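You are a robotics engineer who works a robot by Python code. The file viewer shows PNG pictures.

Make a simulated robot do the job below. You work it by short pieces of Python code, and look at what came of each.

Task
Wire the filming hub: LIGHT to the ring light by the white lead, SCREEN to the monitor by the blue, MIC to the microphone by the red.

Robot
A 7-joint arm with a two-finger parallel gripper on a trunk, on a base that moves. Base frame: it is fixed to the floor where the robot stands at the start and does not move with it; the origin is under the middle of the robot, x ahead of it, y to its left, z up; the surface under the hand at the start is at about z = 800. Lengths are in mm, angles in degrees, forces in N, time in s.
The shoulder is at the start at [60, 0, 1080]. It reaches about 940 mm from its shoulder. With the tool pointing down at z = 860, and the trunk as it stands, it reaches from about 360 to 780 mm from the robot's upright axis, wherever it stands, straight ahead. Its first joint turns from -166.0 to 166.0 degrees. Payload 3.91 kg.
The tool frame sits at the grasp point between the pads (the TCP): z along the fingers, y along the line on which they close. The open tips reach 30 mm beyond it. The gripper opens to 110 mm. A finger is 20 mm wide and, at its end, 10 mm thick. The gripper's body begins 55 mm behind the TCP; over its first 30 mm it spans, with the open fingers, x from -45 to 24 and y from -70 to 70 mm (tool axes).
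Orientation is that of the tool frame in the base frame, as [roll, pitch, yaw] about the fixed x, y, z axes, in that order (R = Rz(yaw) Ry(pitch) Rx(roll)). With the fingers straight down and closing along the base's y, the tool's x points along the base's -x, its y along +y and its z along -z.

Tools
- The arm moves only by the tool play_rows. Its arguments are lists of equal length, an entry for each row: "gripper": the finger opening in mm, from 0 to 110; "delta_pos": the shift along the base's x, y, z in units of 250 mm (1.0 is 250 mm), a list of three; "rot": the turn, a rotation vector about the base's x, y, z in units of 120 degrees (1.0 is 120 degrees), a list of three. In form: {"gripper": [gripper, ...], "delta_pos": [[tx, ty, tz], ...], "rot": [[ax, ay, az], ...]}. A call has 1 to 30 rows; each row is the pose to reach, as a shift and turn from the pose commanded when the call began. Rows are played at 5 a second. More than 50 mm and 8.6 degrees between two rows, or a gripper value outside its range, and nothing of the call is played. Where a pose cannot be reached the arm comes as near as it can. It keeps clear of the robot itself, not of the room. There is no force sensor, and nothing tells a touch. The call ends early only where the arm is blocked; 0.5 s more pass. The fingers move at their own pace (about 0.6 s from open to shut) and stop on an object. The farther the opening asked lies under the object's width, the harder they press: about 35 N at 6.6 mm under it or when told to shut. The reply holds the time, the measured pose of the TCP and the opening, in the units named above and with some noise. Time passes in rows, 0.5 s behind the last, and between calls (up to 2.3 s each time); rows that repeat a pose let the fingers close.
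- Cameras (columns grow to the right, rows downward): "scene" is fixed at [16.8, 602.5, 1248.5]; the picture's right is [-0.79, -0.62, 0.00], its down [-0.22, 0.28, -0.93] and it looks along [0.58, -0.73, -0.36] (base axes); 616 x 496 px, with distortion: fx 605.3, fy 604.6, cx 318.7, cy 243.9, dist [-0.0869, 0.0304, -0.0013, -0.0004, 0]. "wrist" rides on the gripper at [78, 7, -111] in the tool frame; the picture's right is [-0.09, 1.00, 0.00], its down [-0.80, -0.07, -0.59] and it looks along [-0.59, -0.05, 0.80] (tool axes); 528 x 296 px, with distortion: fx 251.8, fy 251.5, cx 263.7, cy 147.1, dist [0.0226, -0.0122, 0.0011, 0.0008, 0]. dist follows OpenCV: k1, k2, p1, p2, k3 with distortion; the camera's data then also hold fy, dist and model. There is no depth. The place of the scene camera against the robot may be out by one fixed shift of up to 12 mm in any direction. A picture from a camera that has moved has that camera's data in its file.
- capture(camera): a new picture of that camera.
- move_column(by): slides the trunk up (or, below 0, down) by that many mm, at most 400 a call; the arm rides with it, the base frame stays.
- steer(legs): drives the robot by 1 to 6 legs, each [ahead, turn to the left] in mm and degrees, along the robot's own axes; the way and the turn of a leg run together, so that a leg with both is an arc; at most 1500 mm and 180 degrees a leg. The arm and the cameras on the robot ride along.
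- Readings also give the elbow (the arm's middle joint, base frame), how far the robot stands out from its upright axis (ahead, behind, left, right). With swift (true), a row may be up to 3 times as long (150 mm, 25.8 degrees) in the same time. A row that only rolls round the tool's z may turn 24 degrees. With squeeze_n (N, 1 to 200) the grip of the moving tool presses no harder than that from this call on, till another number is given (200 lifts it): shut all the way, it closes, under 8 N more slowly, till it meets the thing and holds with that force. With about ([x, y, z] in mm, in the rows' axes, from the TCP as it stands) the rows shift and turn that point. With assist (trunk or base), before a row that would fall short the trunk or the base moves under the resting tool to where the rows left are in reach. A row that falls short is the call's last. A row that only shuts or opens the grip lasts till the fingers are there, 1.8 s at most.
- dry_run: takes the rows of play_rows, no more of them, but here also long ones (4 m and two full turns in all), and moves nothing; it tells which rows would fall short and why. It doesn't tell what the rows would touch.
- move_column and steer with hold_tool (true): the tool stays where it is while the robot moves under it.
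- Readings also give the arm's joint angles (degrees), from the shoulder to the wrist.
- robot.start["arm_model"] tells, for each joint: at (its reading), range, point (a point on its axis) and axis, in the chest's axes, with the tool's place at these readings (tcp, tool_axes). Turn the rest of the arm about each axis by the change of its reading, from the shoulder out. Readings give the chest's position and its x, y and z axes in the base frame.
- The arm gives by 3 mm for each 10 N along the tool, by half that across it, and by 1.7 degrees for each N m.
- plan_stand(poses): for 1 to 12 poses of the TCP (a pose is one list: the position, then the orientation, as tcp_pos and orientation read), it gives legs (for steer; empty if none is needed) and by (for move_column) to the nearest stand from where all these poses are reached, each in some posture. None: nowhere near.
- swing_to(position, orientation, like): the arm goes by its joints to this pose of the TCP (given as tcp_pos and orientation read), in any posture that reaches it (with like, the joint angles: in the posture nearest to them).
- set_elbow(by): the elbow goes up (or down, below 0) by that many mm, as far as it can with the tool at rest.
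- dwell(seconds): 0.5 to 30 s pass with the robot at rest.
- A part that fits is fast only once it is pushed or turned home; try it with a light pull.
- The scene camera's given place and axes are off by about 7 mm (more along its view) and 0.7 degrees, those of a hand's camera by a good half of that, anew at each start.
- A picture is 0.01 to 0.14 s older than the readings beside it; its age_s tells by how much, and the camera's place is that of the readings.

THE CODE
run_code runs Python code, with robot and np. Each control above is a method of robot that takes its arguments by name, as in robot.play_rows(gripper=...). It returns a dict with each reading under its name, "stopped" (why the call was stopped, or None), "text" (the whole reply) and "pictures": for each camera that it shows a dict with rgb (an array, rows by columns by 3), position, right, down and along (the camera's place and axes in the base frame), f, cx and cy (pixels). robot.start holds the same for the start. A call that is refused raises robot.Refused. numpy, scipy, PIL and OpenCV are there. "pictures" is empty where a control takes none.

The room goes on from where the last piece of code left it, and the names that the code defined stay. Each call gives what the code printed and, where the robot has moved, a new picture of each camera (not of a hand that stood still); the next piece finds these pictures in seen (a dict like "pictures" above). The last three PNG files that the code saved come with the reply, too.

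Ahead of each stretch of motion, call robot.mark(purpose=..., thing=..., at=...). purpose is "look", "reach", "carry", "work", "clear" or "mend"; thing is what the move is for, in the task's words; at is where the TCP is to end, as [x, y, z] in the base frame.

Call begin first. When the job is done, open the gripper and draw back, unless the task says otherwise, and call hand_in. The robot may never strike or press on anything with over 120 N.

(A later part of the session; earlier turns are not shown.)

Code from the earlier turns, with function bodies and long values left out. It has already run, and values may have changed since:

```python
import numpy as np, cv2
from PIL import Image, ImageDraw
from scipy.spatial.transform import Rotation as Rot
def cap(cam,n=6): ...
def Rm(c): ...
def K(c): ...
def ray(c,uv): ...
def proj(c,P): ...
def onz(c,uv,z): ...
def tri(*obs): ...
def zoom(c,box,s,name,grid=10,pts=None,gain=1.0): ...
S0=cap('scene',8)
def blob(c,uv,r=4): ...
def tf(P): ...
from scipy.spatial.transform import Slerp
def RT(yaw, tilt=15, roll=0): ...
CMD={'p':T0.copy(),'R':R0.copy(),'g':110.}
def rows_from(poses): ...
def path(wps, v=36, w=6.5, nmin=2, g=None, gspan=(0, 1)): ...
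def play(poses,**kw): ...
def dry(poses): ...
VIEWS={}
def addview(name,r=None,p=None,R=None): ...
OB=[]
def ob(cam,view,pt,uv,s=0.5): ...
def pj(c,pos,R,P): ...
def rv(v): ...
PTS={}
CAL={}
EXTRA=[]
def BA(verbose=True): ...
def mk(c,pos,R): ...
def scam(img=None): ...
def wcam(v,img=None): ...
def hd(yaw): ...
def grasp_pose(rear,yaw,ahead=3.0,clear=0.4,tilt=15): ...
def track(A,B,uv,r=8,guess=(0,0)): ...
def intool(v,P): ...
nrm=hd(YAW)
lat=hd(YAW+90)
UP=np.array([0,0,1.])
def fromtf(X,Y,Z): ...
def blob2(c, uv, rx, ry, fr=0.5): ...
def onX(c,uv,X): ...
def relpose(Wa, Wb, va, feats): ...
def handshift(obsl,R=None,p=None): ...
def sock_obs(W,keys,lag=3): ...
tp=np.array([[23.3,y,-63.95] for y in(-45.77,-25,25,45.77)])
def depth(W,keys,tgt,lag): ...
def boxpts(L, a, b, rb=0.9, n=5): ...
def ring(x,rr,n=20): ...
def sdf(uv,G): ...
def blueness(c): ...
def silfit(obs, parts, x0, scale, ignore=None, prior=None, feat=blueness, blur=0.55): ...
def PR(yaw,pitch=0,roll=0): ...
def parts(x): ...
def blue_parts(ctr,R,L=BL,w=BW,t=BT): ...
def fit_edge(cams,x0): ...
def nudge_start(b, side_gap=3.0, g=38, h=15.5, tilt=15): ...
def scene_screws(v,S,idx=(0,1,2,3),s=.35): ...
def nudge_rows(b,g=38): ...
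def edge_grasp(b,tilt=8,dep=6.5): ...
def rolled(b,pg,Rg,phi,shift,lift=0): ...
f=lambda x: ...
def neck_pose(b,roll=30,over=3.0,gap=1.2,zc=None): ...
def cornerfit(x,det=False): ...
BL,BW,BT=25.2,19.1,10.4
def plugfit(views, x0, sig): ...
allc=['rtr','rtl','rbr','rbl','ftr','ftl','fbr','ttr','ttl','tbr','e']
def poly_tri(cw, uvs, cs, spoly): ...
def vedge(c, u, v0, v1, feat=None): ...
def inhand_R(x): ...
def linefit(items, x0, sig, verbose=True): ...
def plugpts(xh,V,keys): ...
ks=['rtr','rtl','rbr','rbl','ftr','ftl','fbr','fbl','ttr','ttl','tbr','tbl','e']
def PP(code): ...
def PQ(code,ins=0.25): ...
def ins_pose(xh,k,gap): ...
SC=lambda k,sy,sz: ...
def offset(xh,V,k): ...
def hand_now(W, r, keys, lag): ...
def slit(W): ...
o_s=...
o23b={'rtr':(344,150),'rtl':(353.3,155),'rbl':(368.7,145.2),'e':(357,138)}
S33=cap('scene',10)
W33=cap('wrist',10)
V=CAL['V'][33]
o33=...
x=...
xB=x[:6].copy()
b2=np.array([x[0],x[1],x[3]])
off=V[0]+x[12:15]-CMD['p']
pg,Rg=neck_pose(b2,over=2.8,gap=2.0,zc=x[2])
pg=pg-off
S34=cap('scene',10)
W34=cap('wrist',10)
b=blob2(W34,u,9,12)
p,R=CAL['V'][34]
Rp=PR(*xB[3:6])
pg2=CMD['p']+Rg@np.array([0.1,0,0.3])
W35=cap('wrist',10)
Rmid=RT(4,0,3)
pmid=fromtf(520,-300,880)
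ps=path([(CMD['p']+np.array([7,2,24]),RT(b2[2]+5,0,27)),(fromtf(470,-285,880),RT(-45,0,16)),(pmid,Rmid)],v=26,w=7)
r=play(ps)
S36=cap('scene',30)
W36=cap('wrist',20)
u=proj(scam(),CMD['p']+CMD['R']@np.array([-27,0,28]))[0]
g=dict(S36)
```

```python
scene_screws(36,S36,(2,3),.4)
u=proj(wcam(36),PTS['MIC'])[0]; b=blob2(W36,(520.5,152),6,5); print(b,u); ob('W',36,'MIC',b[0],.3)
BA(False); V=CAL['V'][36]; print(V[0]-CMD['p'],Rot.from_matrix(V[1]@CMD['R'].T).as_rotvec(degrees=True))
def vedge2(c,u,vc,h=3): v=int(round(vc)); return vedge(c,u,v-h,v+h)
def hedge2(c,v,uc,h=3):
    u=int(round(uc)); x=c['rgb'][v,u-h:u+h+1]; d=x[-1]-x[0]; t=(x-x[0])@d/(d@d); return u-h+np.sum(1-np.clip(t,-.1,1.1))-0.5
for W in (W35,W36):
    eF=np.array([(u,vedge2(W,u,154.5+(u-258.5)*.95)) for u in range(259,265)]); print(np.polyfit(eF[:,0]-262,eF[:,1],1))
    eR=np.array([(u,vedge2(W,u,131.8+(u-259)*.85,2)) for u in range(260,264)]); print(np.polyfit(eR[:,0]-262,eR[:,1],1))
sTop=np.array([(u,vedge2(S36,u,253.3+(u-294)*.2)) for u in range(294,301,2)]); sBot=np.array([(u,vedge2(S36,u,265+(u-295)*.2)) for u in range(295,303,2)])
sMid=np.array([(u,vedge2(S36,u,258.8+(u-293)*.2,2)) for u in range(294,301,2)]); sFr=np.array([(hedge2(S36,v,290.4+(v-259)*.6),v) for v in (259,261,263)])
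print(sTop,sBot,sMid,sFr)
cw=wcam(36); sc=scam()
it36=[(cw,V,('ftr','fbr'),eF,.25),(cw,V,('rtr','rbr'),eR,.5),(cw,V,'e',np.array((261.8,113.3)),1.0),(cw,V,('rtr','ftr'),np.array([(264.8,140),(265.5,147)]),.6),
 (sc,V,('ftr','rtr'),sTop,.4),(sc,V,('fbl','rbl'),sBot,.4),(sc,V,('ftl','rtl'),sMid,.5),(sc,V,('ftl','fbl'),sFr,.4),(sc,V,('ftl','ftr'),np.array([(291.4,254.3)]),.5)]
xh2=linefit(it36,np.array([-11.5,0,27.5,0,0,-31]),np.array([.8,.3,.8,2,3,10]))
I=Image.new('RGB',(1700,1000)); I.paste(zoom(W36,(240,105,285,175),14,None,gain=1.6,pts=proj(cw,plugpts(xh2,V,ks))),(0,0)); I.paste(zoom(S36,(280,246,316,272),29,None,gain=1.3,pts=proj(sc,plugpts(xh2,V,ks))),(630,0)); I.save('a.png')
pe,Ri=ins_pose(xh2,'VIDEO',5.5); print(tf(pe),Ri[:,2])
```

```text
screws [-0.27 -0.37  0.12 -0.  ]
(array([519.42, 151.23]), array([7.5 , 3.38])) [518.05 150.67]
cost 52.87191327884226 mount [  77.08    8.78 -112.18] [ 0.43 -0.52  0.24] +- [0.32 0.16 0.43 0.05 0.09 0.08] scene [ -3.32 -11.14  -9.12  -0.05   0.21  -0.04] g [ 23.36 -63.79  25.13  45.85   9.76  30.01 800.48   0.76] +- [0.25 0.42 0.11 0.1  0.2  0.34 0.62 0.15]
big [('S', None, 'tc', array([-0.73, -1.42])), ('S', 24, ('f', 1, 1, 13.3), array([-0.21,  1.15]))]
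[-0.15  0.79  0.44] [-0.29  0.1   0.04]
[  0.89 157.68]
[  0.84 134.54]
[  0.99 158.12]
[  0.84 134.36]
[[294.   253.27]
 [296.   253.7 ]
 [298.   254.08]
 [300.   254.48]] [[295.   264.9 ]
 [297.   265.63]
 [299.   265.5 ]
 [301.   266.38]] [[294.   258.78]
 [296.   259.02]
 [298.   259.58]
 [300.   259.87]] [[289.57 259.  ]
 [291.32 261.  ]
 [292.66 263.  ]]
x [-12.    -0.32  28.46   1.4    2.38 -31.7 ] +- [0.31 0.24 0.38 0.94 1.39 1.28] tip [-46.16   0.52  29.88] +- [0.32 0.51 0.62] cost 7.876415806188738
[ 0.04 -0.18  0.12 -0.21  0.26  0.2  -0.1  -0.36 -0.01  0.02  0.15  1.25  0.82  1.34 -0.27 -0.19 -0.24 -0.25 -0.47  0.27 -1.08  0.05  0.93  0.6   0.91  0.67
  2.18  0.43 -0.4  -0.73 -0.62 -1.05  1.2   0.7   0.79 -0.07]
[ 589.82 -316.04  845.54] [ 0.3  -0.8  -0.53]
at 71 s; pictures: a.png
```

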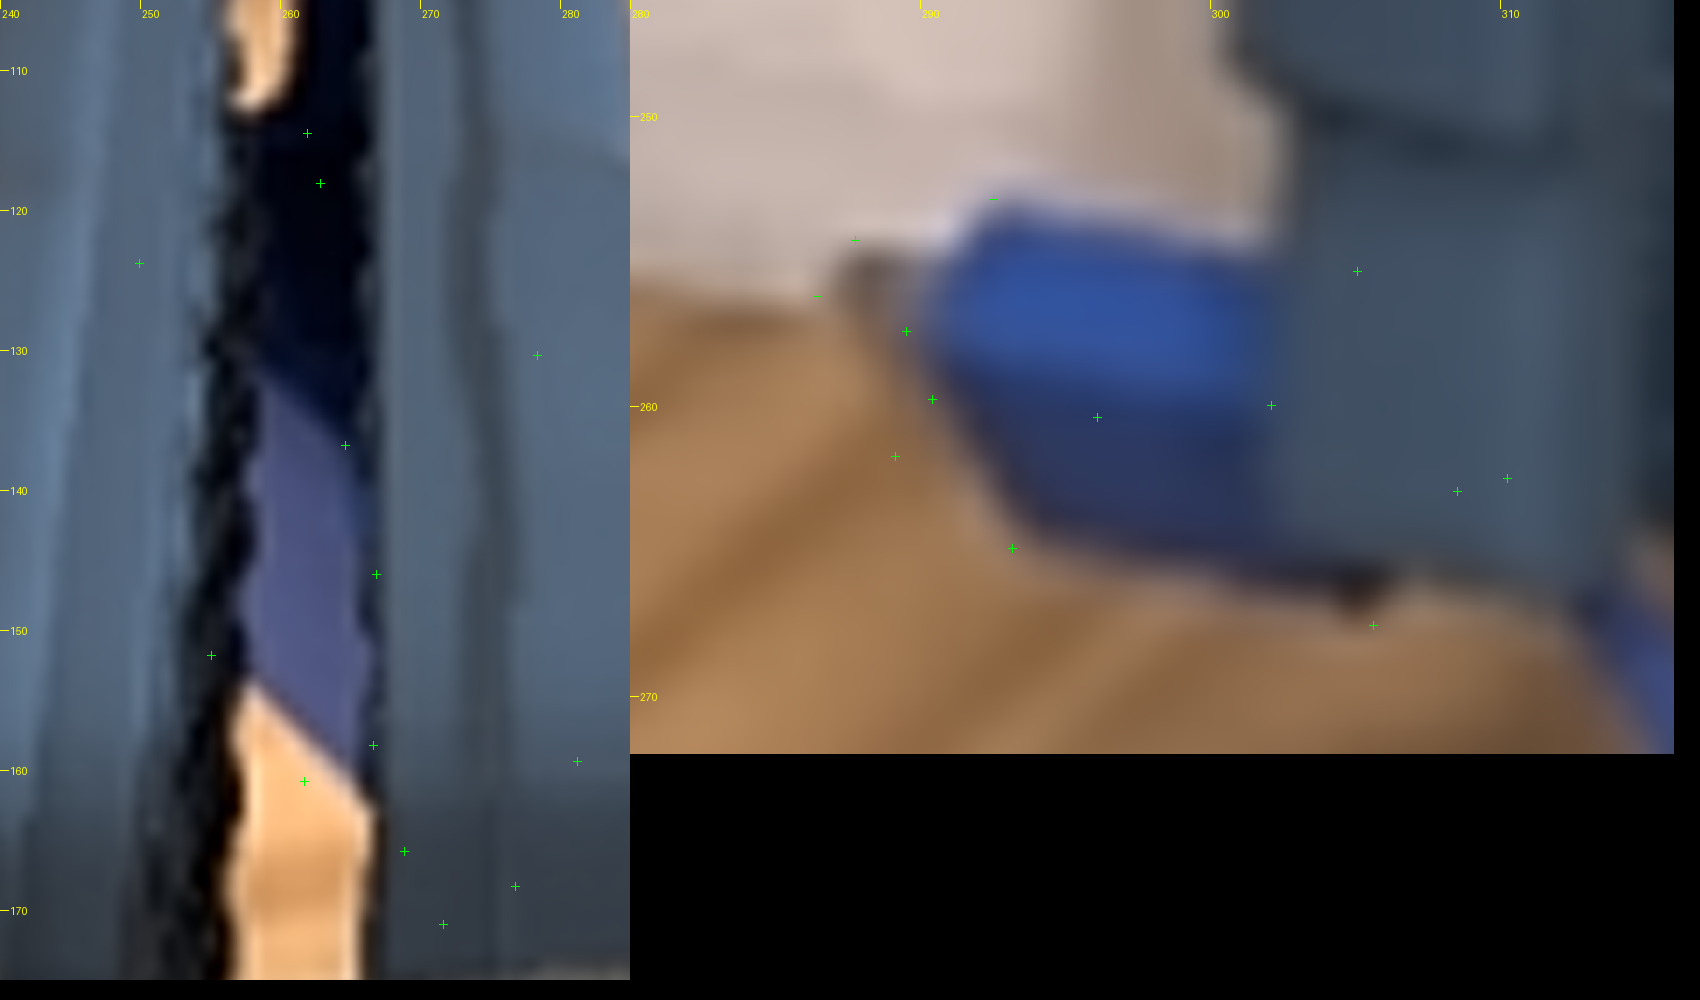

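```python
Rmid=RT(14,1,-27); pmid=fromtf(568,-316,866)
ps=path([(pmid,Rmid)],v=24,w=7); dry(ps+[(pe,Ri,0)])
r=play(ps); addview(37,r); S37=cap('scene',30);W37=cap('wrist',20)
scene_screws(37,S37,(2,3),.4)
u=proj(scam(),CMD['p']+CMD['R']@np.array([-27,0,28]))[0]; print(u)
V=VIEWS[37]
g=dict(S37); g['rgb']=255*(S37['rgb']/170)**0.8; zoom(g,(int(u[0])-18,int(u[1])-13,int(u[0])+18,int(u[1])+13),42,'b.png',grid=2,pts=proj(scam(),plugpts(xh2,V,ks)))
zoom(W37,(150,90,400,190),6,'a.png',gain=1.6)
```

```text
every row is in reach
rows 6 stopped None cmd [ 637.56 -126.46  866.  ] meas-cmd [-0.26 -0.14  1.  ] rot [-0.31  0.01  0.34] grip 5.7 q [13.8, 56.3, 14.4, 92.6, -66.0, 41.0, 33.9] elbow [389.3, -68.8, 1319.4] chest [0.3, -0.4, 1138.7]
screws [ 1.41  1.14 -0.15  0.4 ]
[277.91 256.05]
at 72 s; pictures: scene, wrist, b.png, a.png
```

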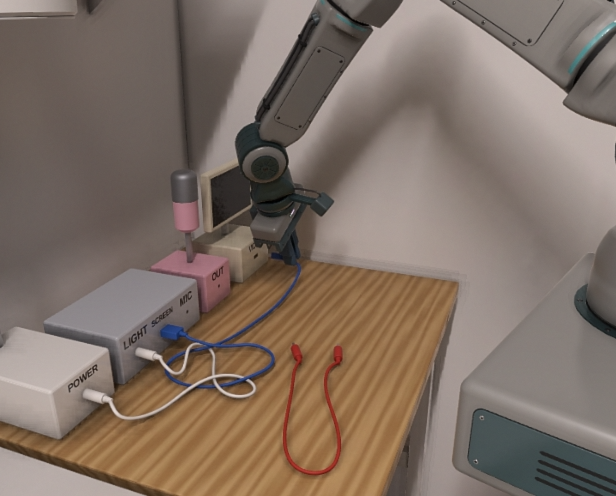

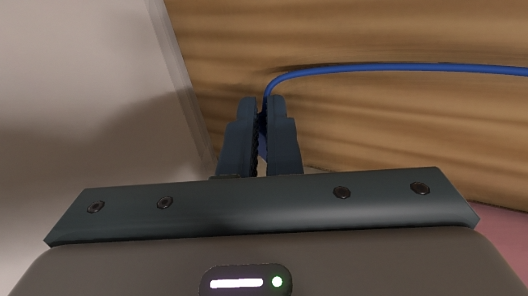

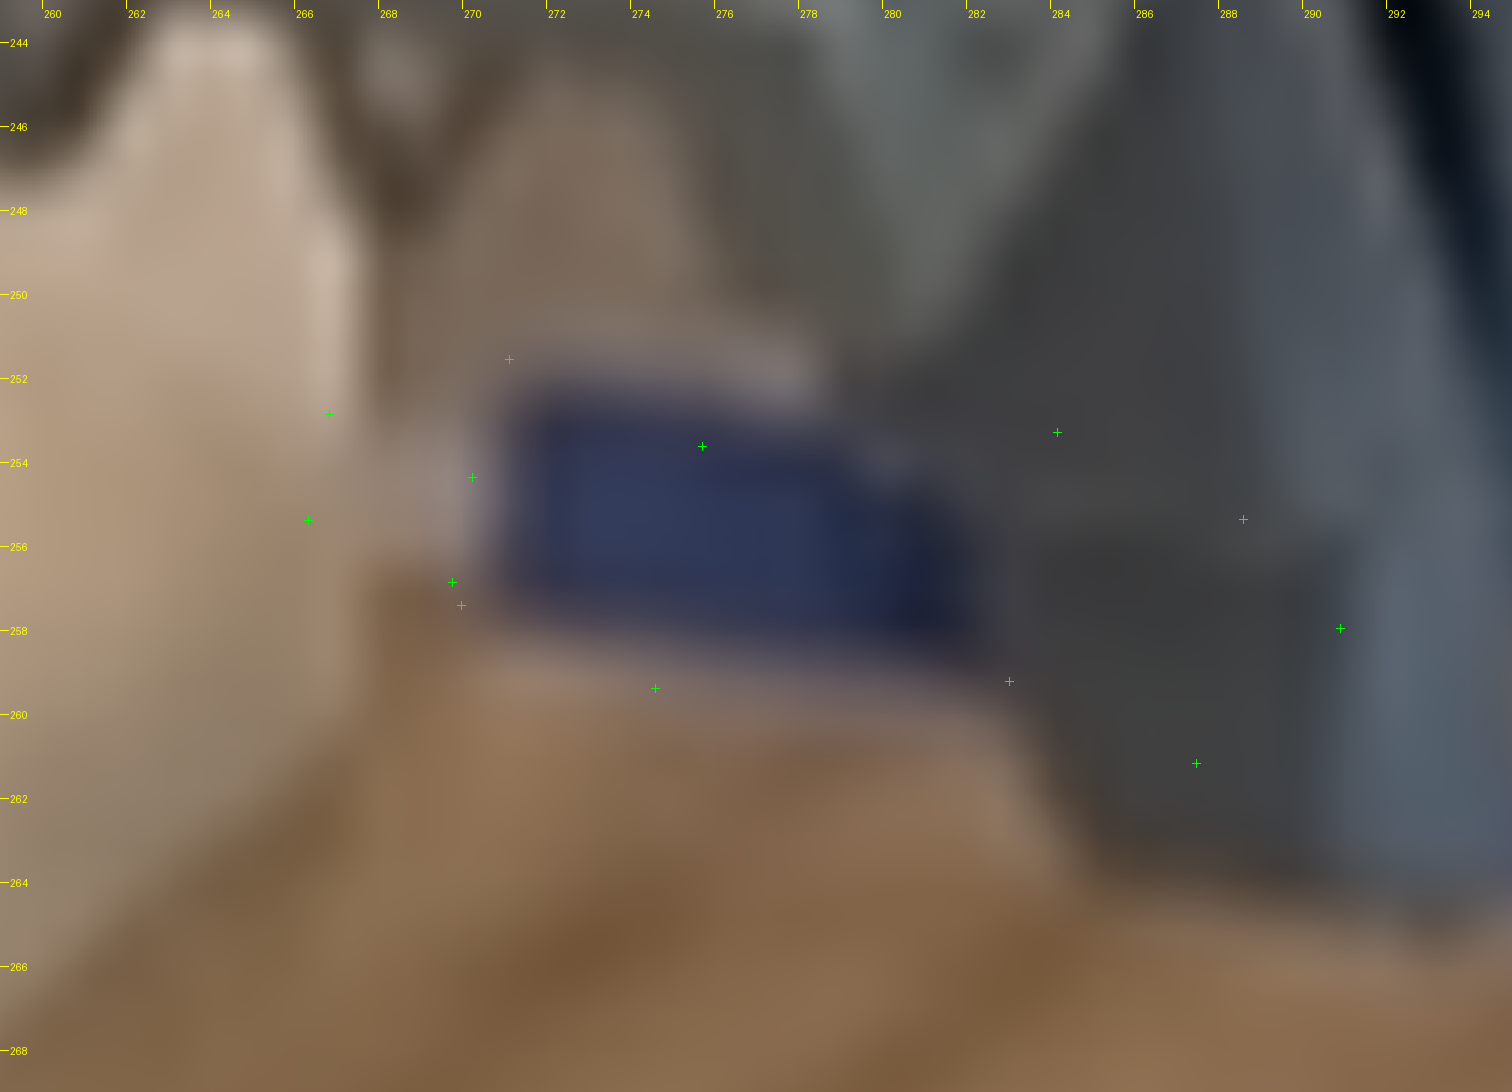

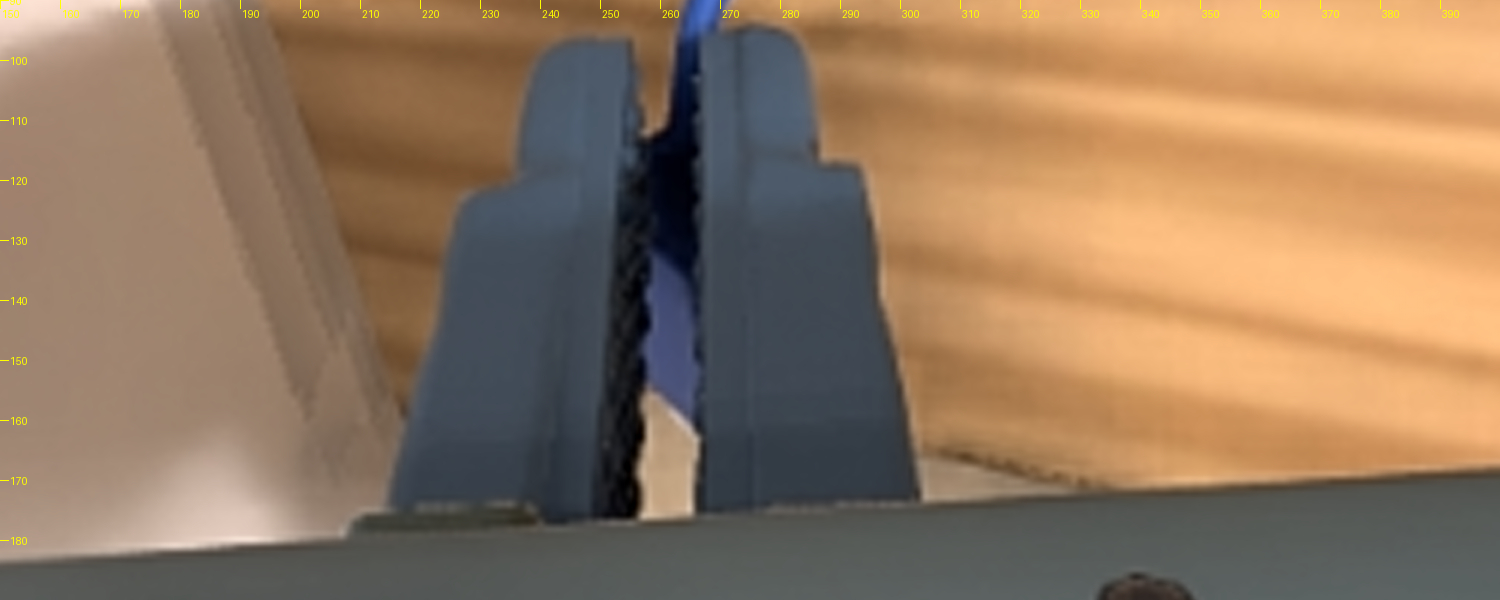

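```python
OB[:]=[o for o in OB if not(o[0]=='S' and o[1]==37)]
I=Image.new('RGB',(1700,1000))
fp=np.array([[x,y,30] for x in(9.75,-9.75) for y in(3.6,-3.6,12)]+[[x,y,-55] for x in(23.3,-23.3) for y in(53,)])
for i,(v,S) in enumerate([(36,S36),(37,S37)]):
    p,R=CAL['V'].get(v,VIEWS[v]); U=proj(scam(),p+np.r_[tp,fp]@R.T); u=U[3]; print(U[:4])
    I.paste(zoom(S,(int(u[0])-28,int(u[1])-28,int(u[0])+28,int(u[1])+(56 if i==0 else 38)),15 if i else 12,None,gain=1.7,pts=U,grid=5),(760*i,0))
I.save('a.png')
```

```text
[[340.23 205.59]
 [333.38 208.2 ]
 [315.89 214.85]
 [308.18 217.78]]
[[304.51 203.43]
 [299.71 212.1 ]
 [287.63 233.9 ]
 [282.39 243.36]]
at 72 s; pictures: a.png
```

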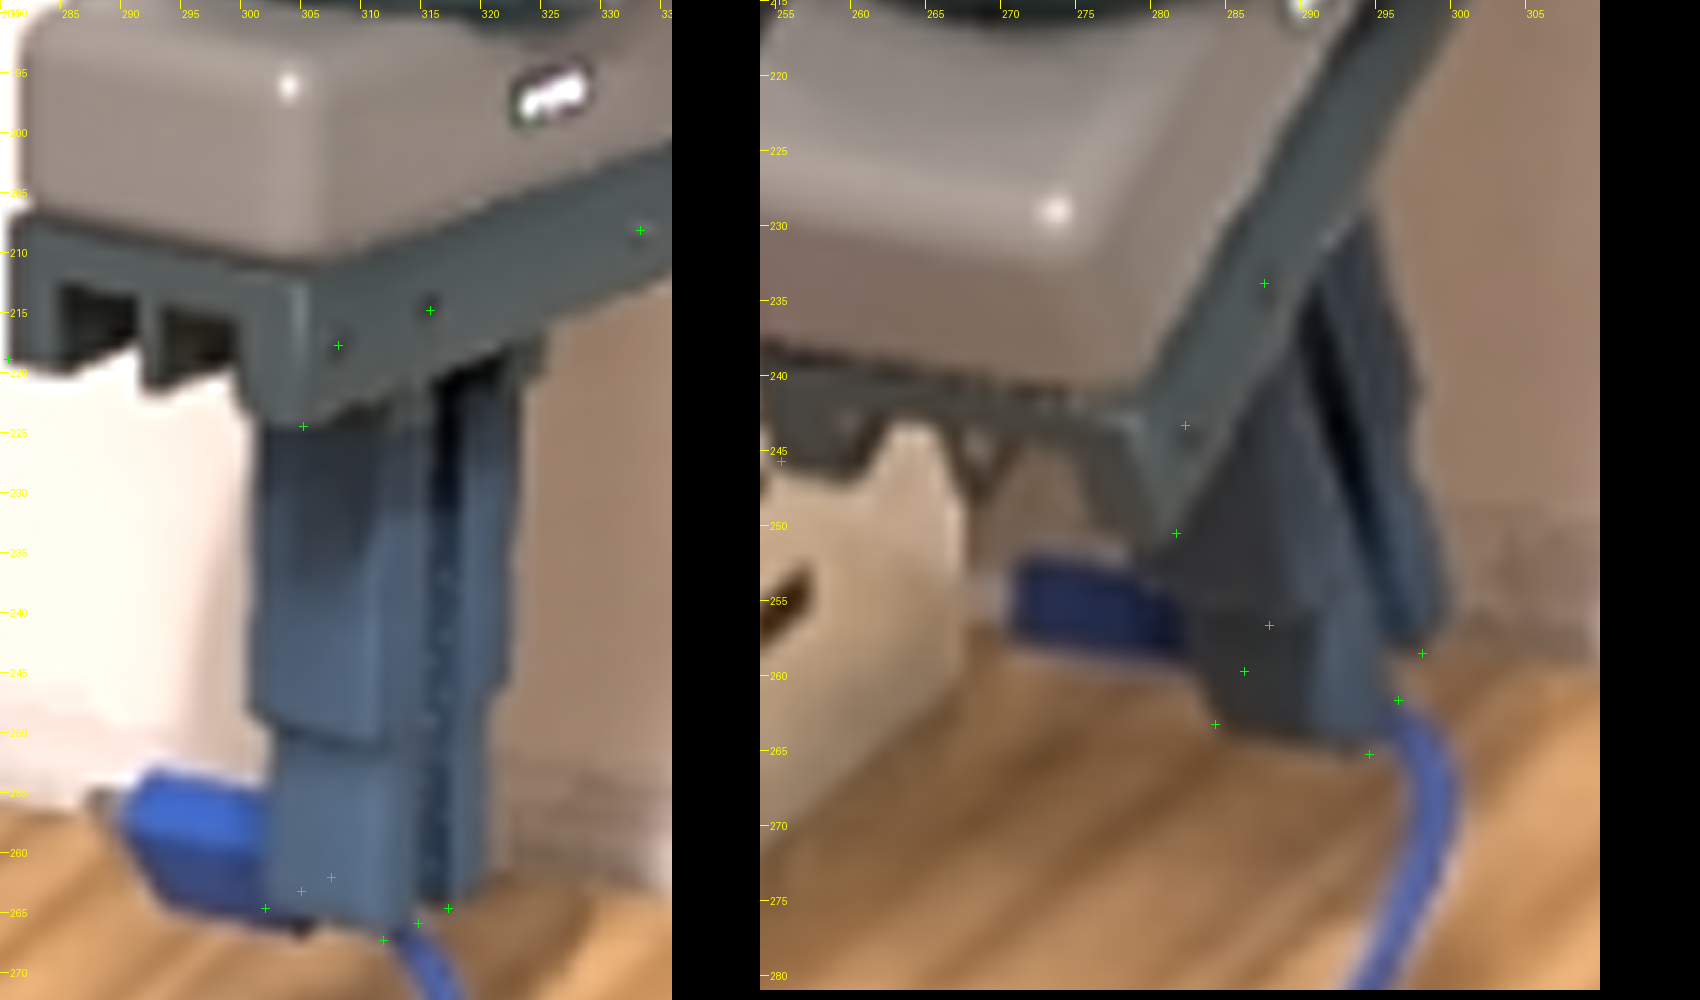

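```python
ob('S',37,('s',3),(282.55,244.1),.3); ob('S',37,('s',2),(287.7,234.5),.4)
for v,S,U in [(36,S36,[(302.1,264.8),(311.9,267.4)]),(37,S37,[(284.3,263.4),(294.6,265.3)])]:
    U=np.array(U); us=np.arange(int(U[0,0])+(5 if v==36 else 2),int(U[1,0])); vv=np.interp(us,U[:,0],U[:,1]); print(v,[round(vedge2(S,u,w)-w,2) for u,w in zip(us,vv)])
BA(False); V6=CAL['V'][36]; V7=CAL['V'][37]; print(V7[0]-CMD['p'],Rot.from_matrix(V7[1]@CMD['R'].T).as_rotvec(degrees=True))
cw=wcam(36); sc=scam()
eF7=np.array([(u,vedge2(W37,u,154.5+(u-258.5)*.95)) for u in range(259,265)]); print(np.polyfit(eF7[:,0]-262,eF7[:,1],1))
tTop=np.array([(u,vedge2(S37,u,252.2+(u-272)*.15)) for u in (272,274,276)]); tBot=np.array([(u,vedge2(S37,u,257.9+(u-272)*.14)) for u in (272,274,276,278,280)]); tFr=np.array([(hedge2(S37,v,271,2),v) for v in (253,255,257)]); print(tTop,tBot,tFr)
it=[((cw if i[0]['f']<300 else sc),V6)+i[2:] for i in it36[1:]]+[(cw,V6,('ftr','fbr'),eF7,.25),(sc,V7,('ftr','rtr'),tTop,.4),(sc,V7,('ftl','rtl'),tBot,.5),(sc,V7,('ftl','ftr'),tFr,.5)]
xh2=linefit(it,np.array([-11.5,0,27.5,0,0,-31]),np.array([.8,.3,.8,2,3,10]))
pe,Ri=ins_pose(xh2,'VIDEO',5.5); print(tf(pe),Ri[:,2])
Rm_=Slerp([0,1],Rot.from_matrix([CMD['R'],Ri]))(0.75).as_matrix()
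ps=path([(pe+fromtf(-7,0,5),Rm_),(pe,Ri)],v=16,w=5.5); dry(ps)
robot.mark(purpose='carry',thing='blue lead to VIDEO of the monitor',at=pe.tolist())
r=play(ps); addview(38,r); S38=cap('scene',20);W38=cap('wrist',24)
zoom(W38,(245,135,285,180),22,'a.png',gain=1.6,grid=5); zoom(S38,(190,190,330,310),9,'b.png',gain=1.4)
```

```text
36 [np.float64(0.16), np.float64(0.01), np.float64(-0.29), np.float64(-0.4)]
37 [np.float64(0.72), np.float64(0.44), np.float64(0.39), np.float64(0.42), np.float64(0.25), np.float64(0.24), np.float64(0.14), np.float64(0.17)]
cost 53.78119168710903 mount [  77.11    8.78 -112.2 ] [ 0.43 -0.53  0.23] +- [0.31 0.16 0.43 0.05 0.09 0.08] scene [ -3.43 -11.08  -9.25  -0.05   0.2   -0.04] g [ 23.36 -63.8   25.14  45.86   9.76  30.   800.54   0.76] +- [0.24 0.42 0.11 0.1  0.19 0.34 0.62 0.15]
big [('S', None, 'tc', array([-0.73, -1.42])), ('S', 24, ('f', 1, 1, 13.3), array([-0.21,  1.15]))]
[-0.3  -0.    0.03] [-0.18 -0.02  0.18]
[  0.8  157.67]
[[272.   252.17]
 [274.   252.23]
 [276.   252.85]] [[272.   257.9 ]
 [274.   258.19]
 [276.   258.52]
 [278.   258.92]
 [280.   259.39]] [[270.87 253.  ]
 [270.78 255.  ]
 [270.86 257.  ]]
x [-11.89  -0.4   28.33   2.33   2.19 -32.58] +- [0.27 0.25 0.38 1.04 1.38 1.19] tip [-46.04   1.    29.64] +- [0.27 0.54 0.62] cost 11.541716576540113
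[-0.08 -0.42 -0.15 -0.19 -0.25  1.2   1.15  1.89 -0.34 -0.24 -0.27 -0.26 -0.32  0.44 -0.89  0.26  0.78  0.47  0.79  0.57  2.12  0.4  -0.4  -0.69 -0.92 -0.48
 -0.57  0.62  1.1   1.04 -0.34 -0.81  0.13 -0.27 -0.2  -0.05  0.25  0.69 -0.6  -0.06  0.79 -0.49 -1.32  1.04  1.17  0.73 -0.16]
[ 590.08 -316.22  845.68] [ 0.29 -0.79 -0.54]
every row is in reach
rows 7 stopped None cmd [ 658.64 -119.89  845.68] meas-cmd [ 0.66 -0.21  1.02] rot [-0.15  0.1   0.33] grip 5.7 q [-6.4, 65.9, -2.6, 90.1, -88.0, 52.3, 64.7] elbow [422.0, 36.9, 1259.7] chest [0.4, -0.3, 1139.3]
at 74 s; pictures: scene, wrist, a.png, b.png
```

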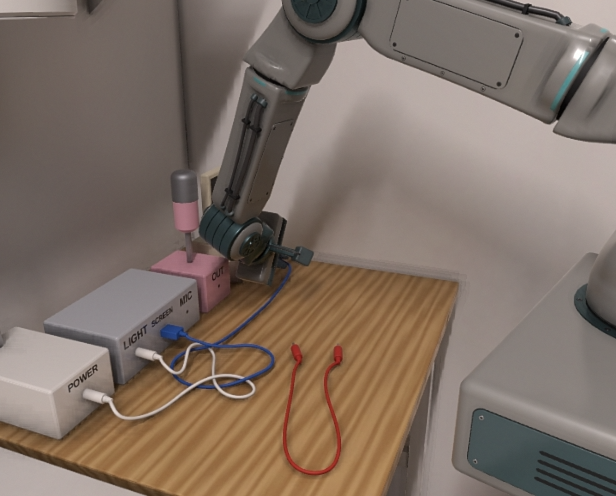

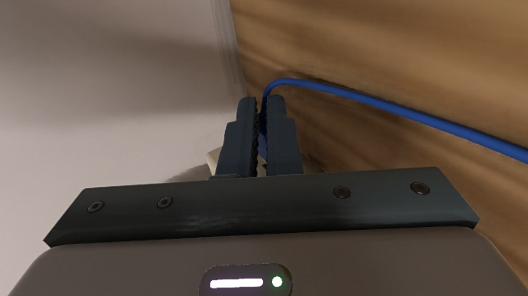

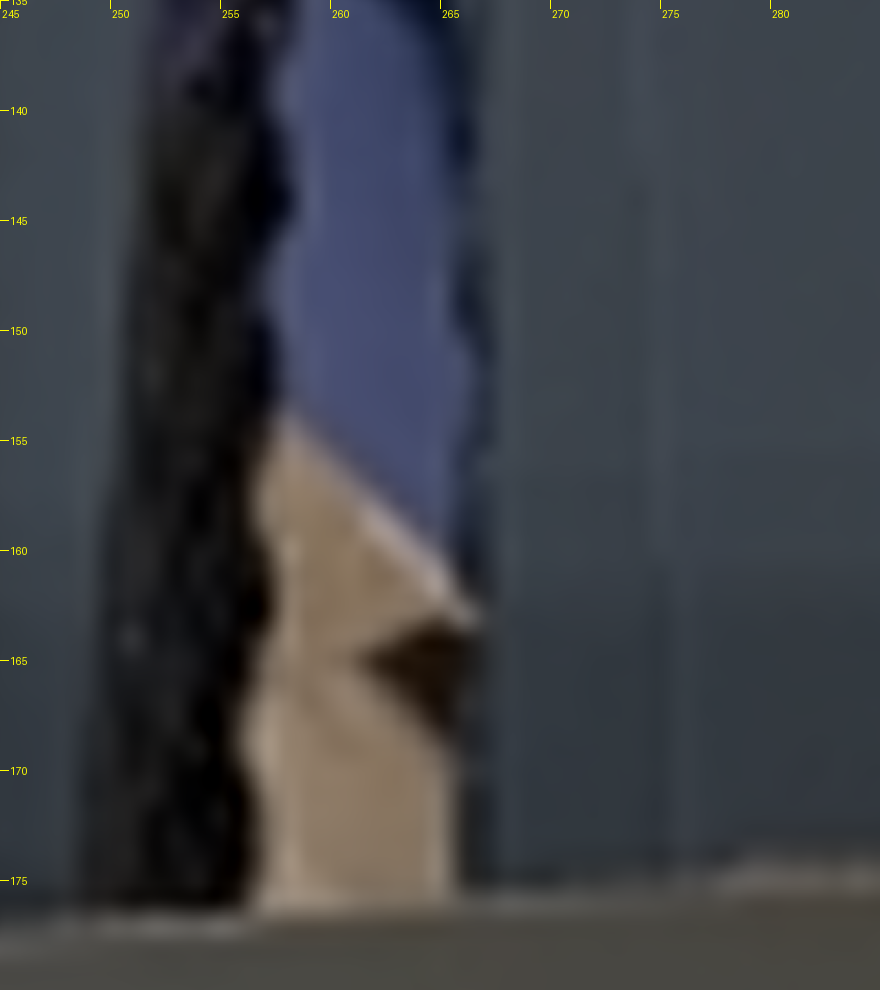

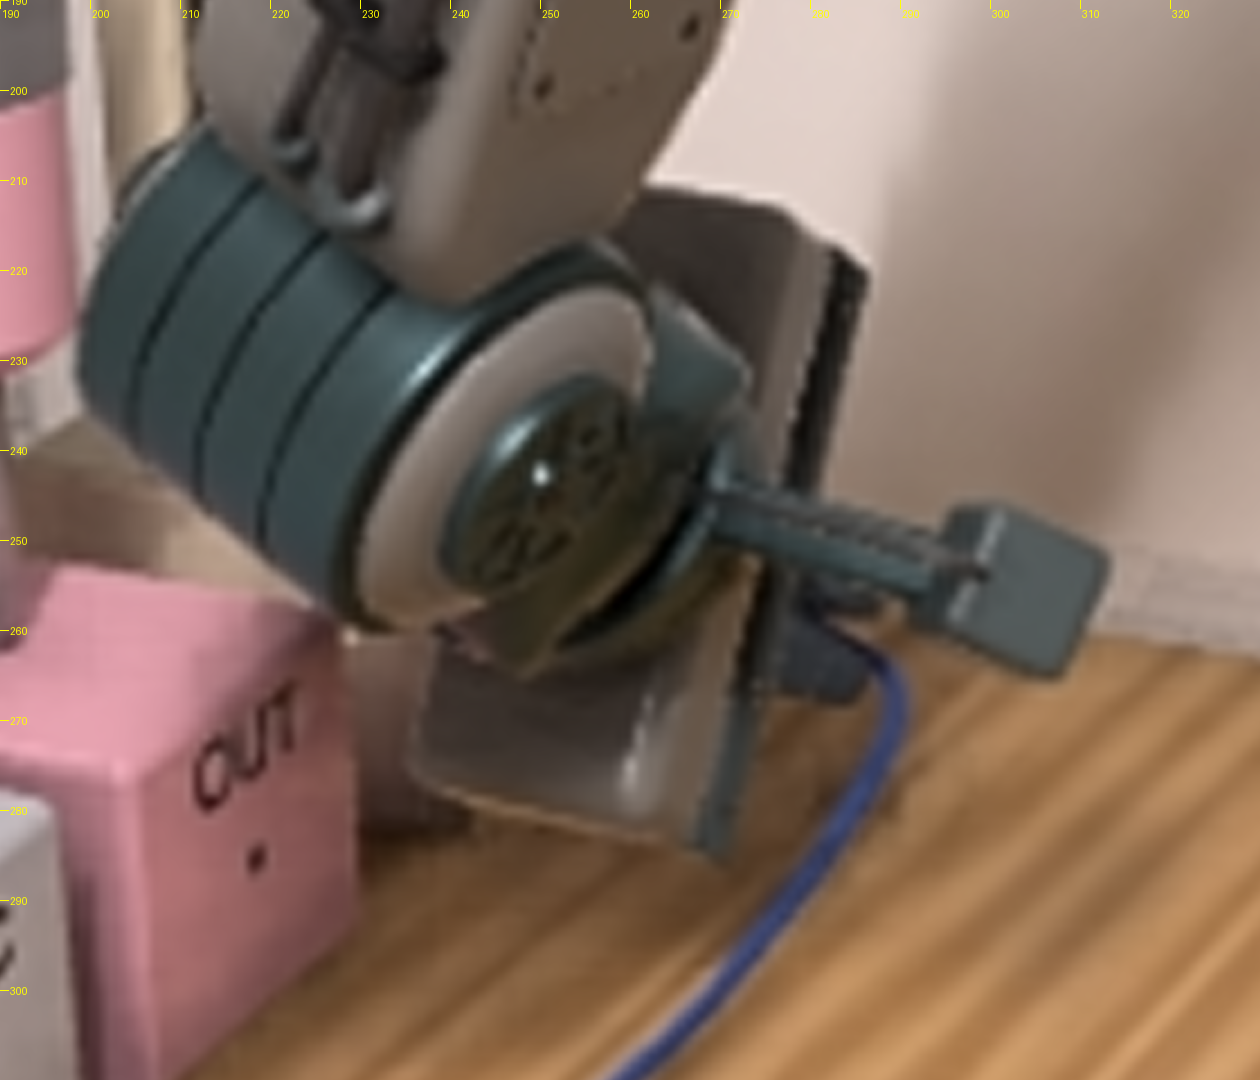

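```python
print('pred',proj(wcam(38),SC('VIDEO',-1,1)))
eT=np.array([(u,vedge2(W38,u,165.9+(u-262)*.9,2)) for u in (262,263,264)]); print(eT)
eF8=np.array([(u,vedge2(W38,u,154.5+(u-258.5)*.95,2)) for u in range(259,265)]); print(eF8[:,1],np.polyfit(eF8[:,0]-262,eF8[:,1],1))
PTS['VItr']=SC('VIDEO',-1,1); ob('W',38,'VItr',(260.5,165.05),.3)
EXTRA.append(lambda d:(tf(d['P']['VItr']-d['P']['VIDEO'])-tf(d['P']['SCtr']-d['P']['SCREEN']))/.08)
BA(False); V8=CAL['V'][38]; print(tf(V8[0]-CMD['p']),Rot.from_matrix(V8[1]@CMD['R'].T).as_rotvec(degrees=True),tf(PTS['VIDEO']))
V6=CAL['V'][36]; V7=CAL['V'][37]; cw=wcam(36); sc=scam()
it=[((cw if i[0]['f']<300 else sc),(V6 if j<len(it)-3 else V7))+i[2:] for j,i in enumerate(it)]
xh2=linefit(it,np.array([-11.5,0,27.5,0,0,-31]),np.array([.8,.3,.8,2,3,10]),False)
e=offset(xh2,V8,'VIDEO')
U=proj(wcam(38),np.r_[plugpts(xh2,V8,['ttr','tbr','tbl','ttl','ubr']),[SC('VIDEO',a,b) for a in(-1,1) for b in(-1,1)]]); print(U)
print('px per mm',proj(wcam(38),[PTS['VIDEO']+d for d in(nrm,lat,UP)])-proj(wcam(38),PTS['VIDEO']))
zoom(W38,(250,148,280,178),36,'a.png',gain=1.7,grid=2,pts=U)
```

```text
pred [[262.19 165.54]]
[[262.   167.18]
 [263.   166.77]
 [264.   167.77]]
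[154.91 155.6  156.54 157.18 158.04 159.05] [  0.82 157.3 ]
cost 55.42196221860699 mount [  77.14    8.78 -112.42] [ 0.42 -0.55  0.23] +- [0.31 0.15 0.42 0.05 0.09 0.07] scene [ -3.53 -10.96  -9.16  -0.06   0.19  -0.05] g [ 23.37 -64.03  25.14  45.87   9.71  29.85 800.77   0.77] +- [0.24 0.4  0.11 0.1  0.19 0.34 0.6  0.15]
big [('S', None, 'tc', array([-0.73, -1.43])), ('S', 24, ('f', 1, 1, 13.3), array([-0.21,  1.17]))]
[0.49 0.24 0.04] [-0.07  0.08  0.19] [ 642.68 -340.28  831.78]
x [-11.89  -0.39  28.1    2.35   2.09 -32.47] +- [0.27 0.25 0.37 1.04 1.36 1.18] tip [-46.04   1.    29.35] +- [0.27 0.53 0.62] cost 11.244895775294887
socket - tip [ 4.92 -0.74  0.23] yaw,pitch,roll [  0.28   0.05 -89.93]
[[272.46 170.99]
 [262.22 160.99]
 [267.14 158.38]
 [277.55 168.16]
 [260.55 152.06]
 [267.45 161.6 ]
 [260.81 165.16]
 [278.97 172.63]
 [272.07 176.53]]
px per mm [[ 0.15  0.94]
 [ 0.73  0.72]
 [-1.09  0.6 ]]
at 74 s; pictures: a.png
```

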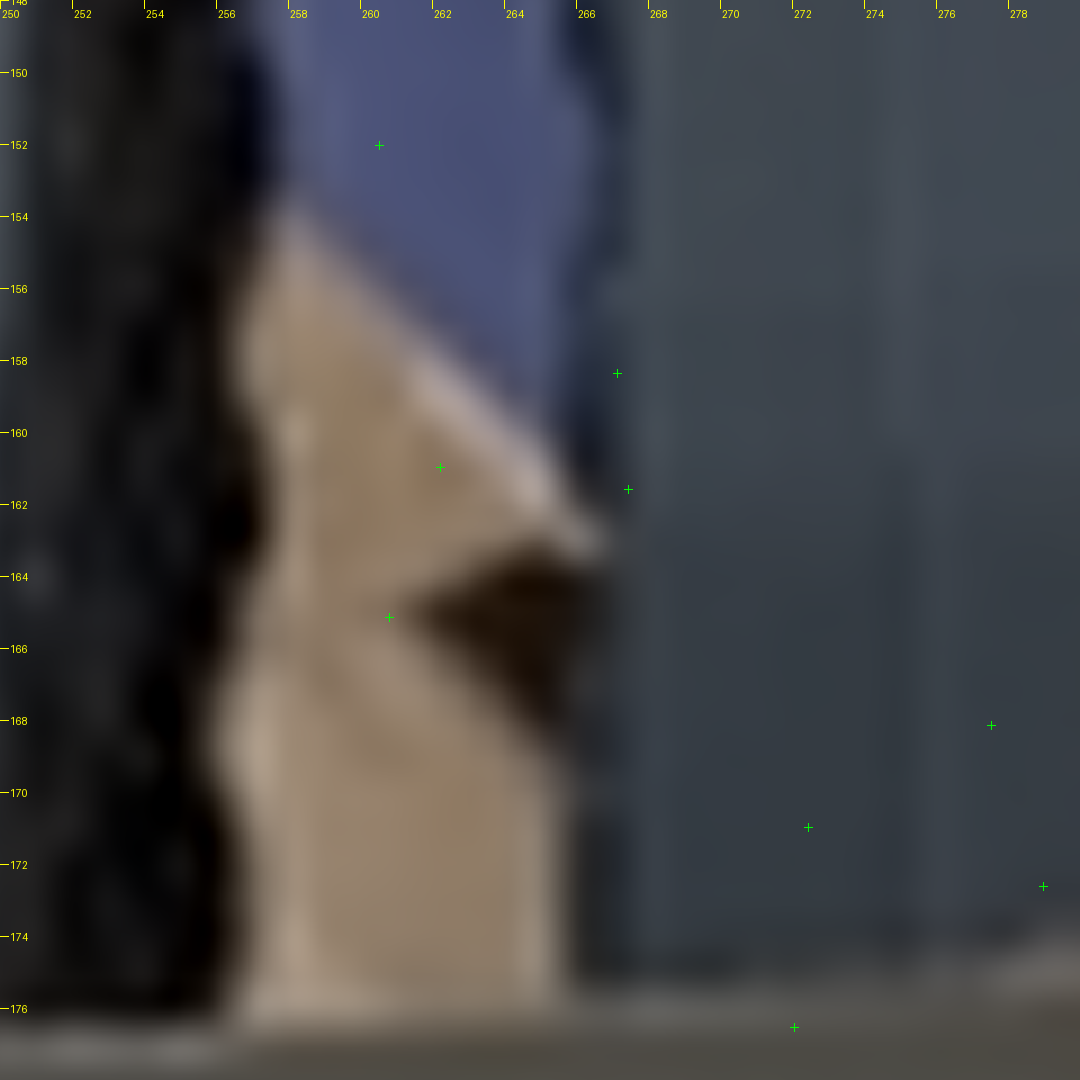

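```python
p0=CMD['p']-lat*0.6+UP*0.05
robot.mark(purpose='work',thing='blue plug into VIDEO of the monitor',at=(p0+nrm*14).tolist())
r=play([(p0+nrm*d,CMD['R'],0) for d in (2.5,5,7.3,9.4)]); S39=cap('scene',15);W39=cap('wrist',20)
print('reading lag',tf(np.array(r['tcp_pos'])-CMD['p']))
def hand_travel(Sa,Sb,uv=(298,257),g=(-4,-0.6)):
    d=track(Sa,Sb,uv,12,g)-uv; P=CMD['p']+CMD['R']@np.array([78,7,-112.]); s=proj(scam(),P+nrm)[0]-proj(scam(),P)[0]; return d,d@s/(s@s)
print('travel by scene',hand_travel(S38,S39,(300,256)),'monitor corner',track(W38,W39,(211,157),7,(0,-5))-(211,157))
eF9=np.array([(u,vedge2(W39,u,154.5+(u-258.5)*.95,2)) for u in range(259,265)]); print(eF9[:,1])
zoom(W39,(245,105,285,180),14,'a.png',gain=1.8,grid=5)
```

```text
rows 4 stopped None cmd [ 667.78 -117.58  845.73] meas-cmd [-2.38 -0.32 -0.13] rot [-0.15  0.42  0.04] grip 5.7 q [-6.2, 66.7, -2.3, 88.0, -86.8, 52.7, 62.8] elbow [422.4, 39.2, 1257.9] chest [-0.2, -0.7, 1139.1]
reading lag [-2.36  0.42 -0.13]
travel by scene (array([-4.75, -0.53]), np.float64(7.678091128059989)) monitor corner [ 0.35 -1.21]
[155.03 156.   156.87 157.78 158.71 160.86]
at 75 s; pictures: scene, wrist, a.png
```

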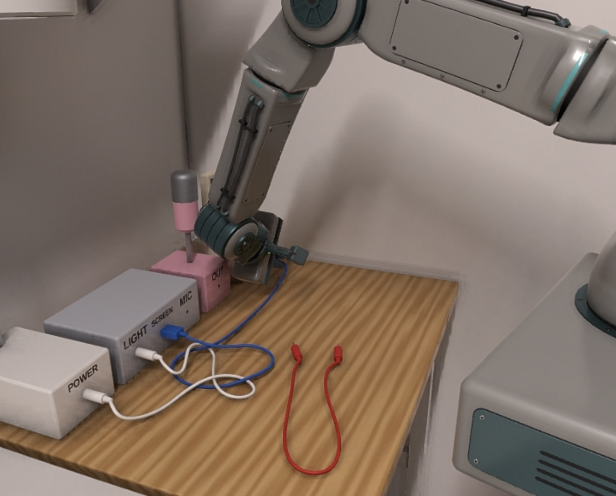

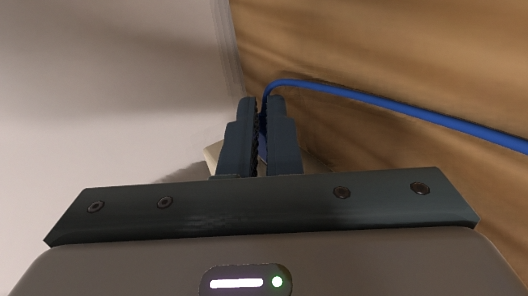

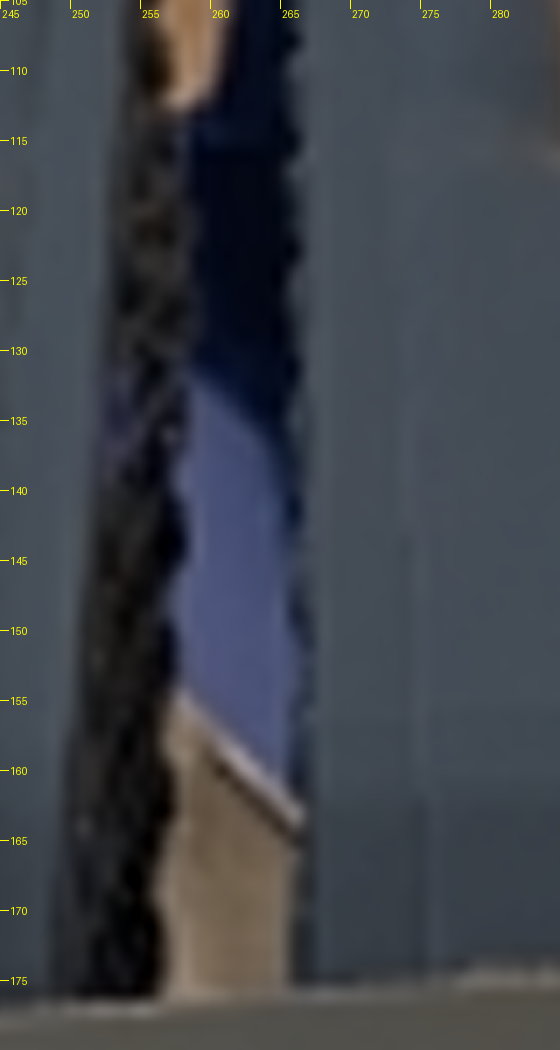

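```python
p1=CMD['p'].copy()
r=play([(p1+nrm*d,CMD['R'],0) for d in (2.5,5,7.5,9.8,11.3)]); S40=cap('scene',15);W40=cap('wrist',20)
print('reading lag',tf(np.array(r['tcp_pos'])-CMD['p']))
print('travel by scene',hand_travel(S38,S40,(300,256),(-9,-1)))
for uv in [(184,185),(185,228),(165,262)]: print('mic',track(S0,S40,uv,5)-uv)
I=Image.new('RGB',(1500,1000)); 
for i,W in enumerate((W38,W39,W40)): I.paste(zoom(W,(195,130,280,185),5.8,None,gain=1.8,grid=10),(500*i,0))
I.paste(zoom(W40,(245,130,285,180),13,None,gain=1.8,grid=5),(0,330)); I.save('a.png')
```

```text
rows 5 stopped None cmd [ 678.53 -114.11  845.73] meas-cmd [-5.23 -1.79  0.77] rot [-0.08  0.55 -0.96] grip 5.7 q [-6.0, 67.5, -1.7, 85.4, -84.6, 53.6, 60.2] elbow [425.3, 36.4, 1247.9] chest [-1.5, -0.4, 1138.8]
reading lag [-5.53 -0.1   0.77]
travel by scene (array([-10.52,  -1.49]), np.float64(17.217824026202035))
mic [-0.73 -0.03]
mic [-2.99 -0.25]
mic [ 0.02 -0.01]
at 77 s; pictures: scene, wrist, a.png
```

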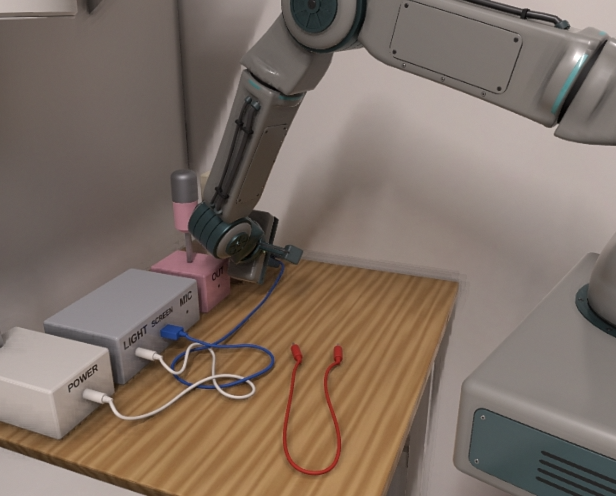

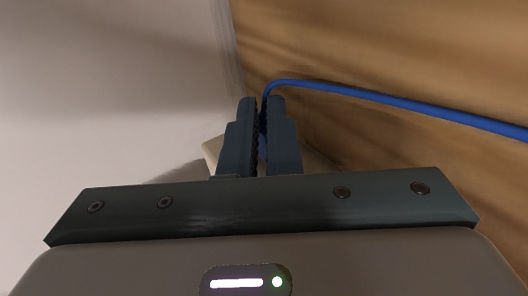

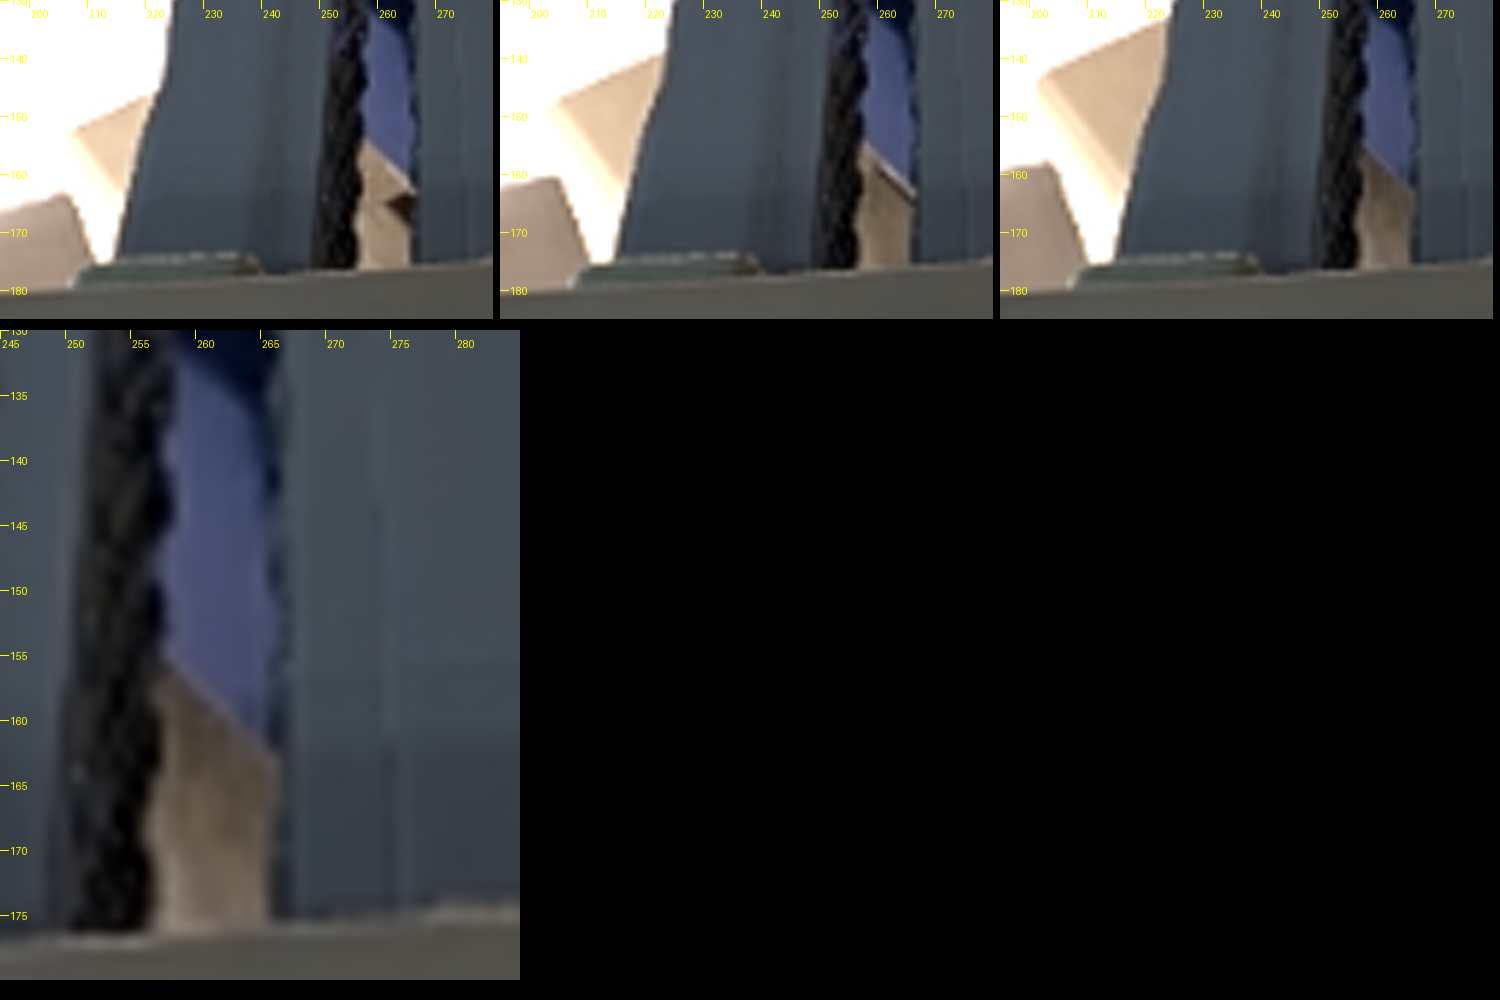

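```python
p1=CMD['p'].copy()
r=play([(p1-nrm*d,CMD['R'],0) for d in (3.8,7.4)]); S41=cap('scene',15);W41=cap('wrist',20)
print('reading lag',tf(np.array(r['tcp_pos'])-CMD['p']))
print('travel by scene',hand_travel(S38,S41,(300,256),(-8.5,-1)))
I=Image.new('RGB',(1700,900)); I.paste(zoom(W41,(195,130,280,185),9,None,gain=1.8,grid=10),(0,0)); I.paste(zoom(S41,(270,330,360,400),10,None,gain=1.3),(800,0)); I.save('a.png')
zoom(S41,(130,300,380,496),6,'b.png',gain=1.3)
```

```text
rows 2 stopped None cmd [ 671.49 -116.38  845.73] meas-cmd [1.31 0.68 0.77] rot [ 0.04 -0.15 -0.16] grip 5.7 q [-6.2, 67.1, -2.2, 86.7, -86.1, 52.8, 62.1] elbow [423.3, 36.3, 1253.7] chest [-0.2, 0.3, 1139.8]
reading lag [1.46 0.25 0.77]
travel by scene (array([-8.97, -1.02]), np.float64(14.54032594249663))
at 78 s; pictures: scene, wrist, a.png, b.png
```

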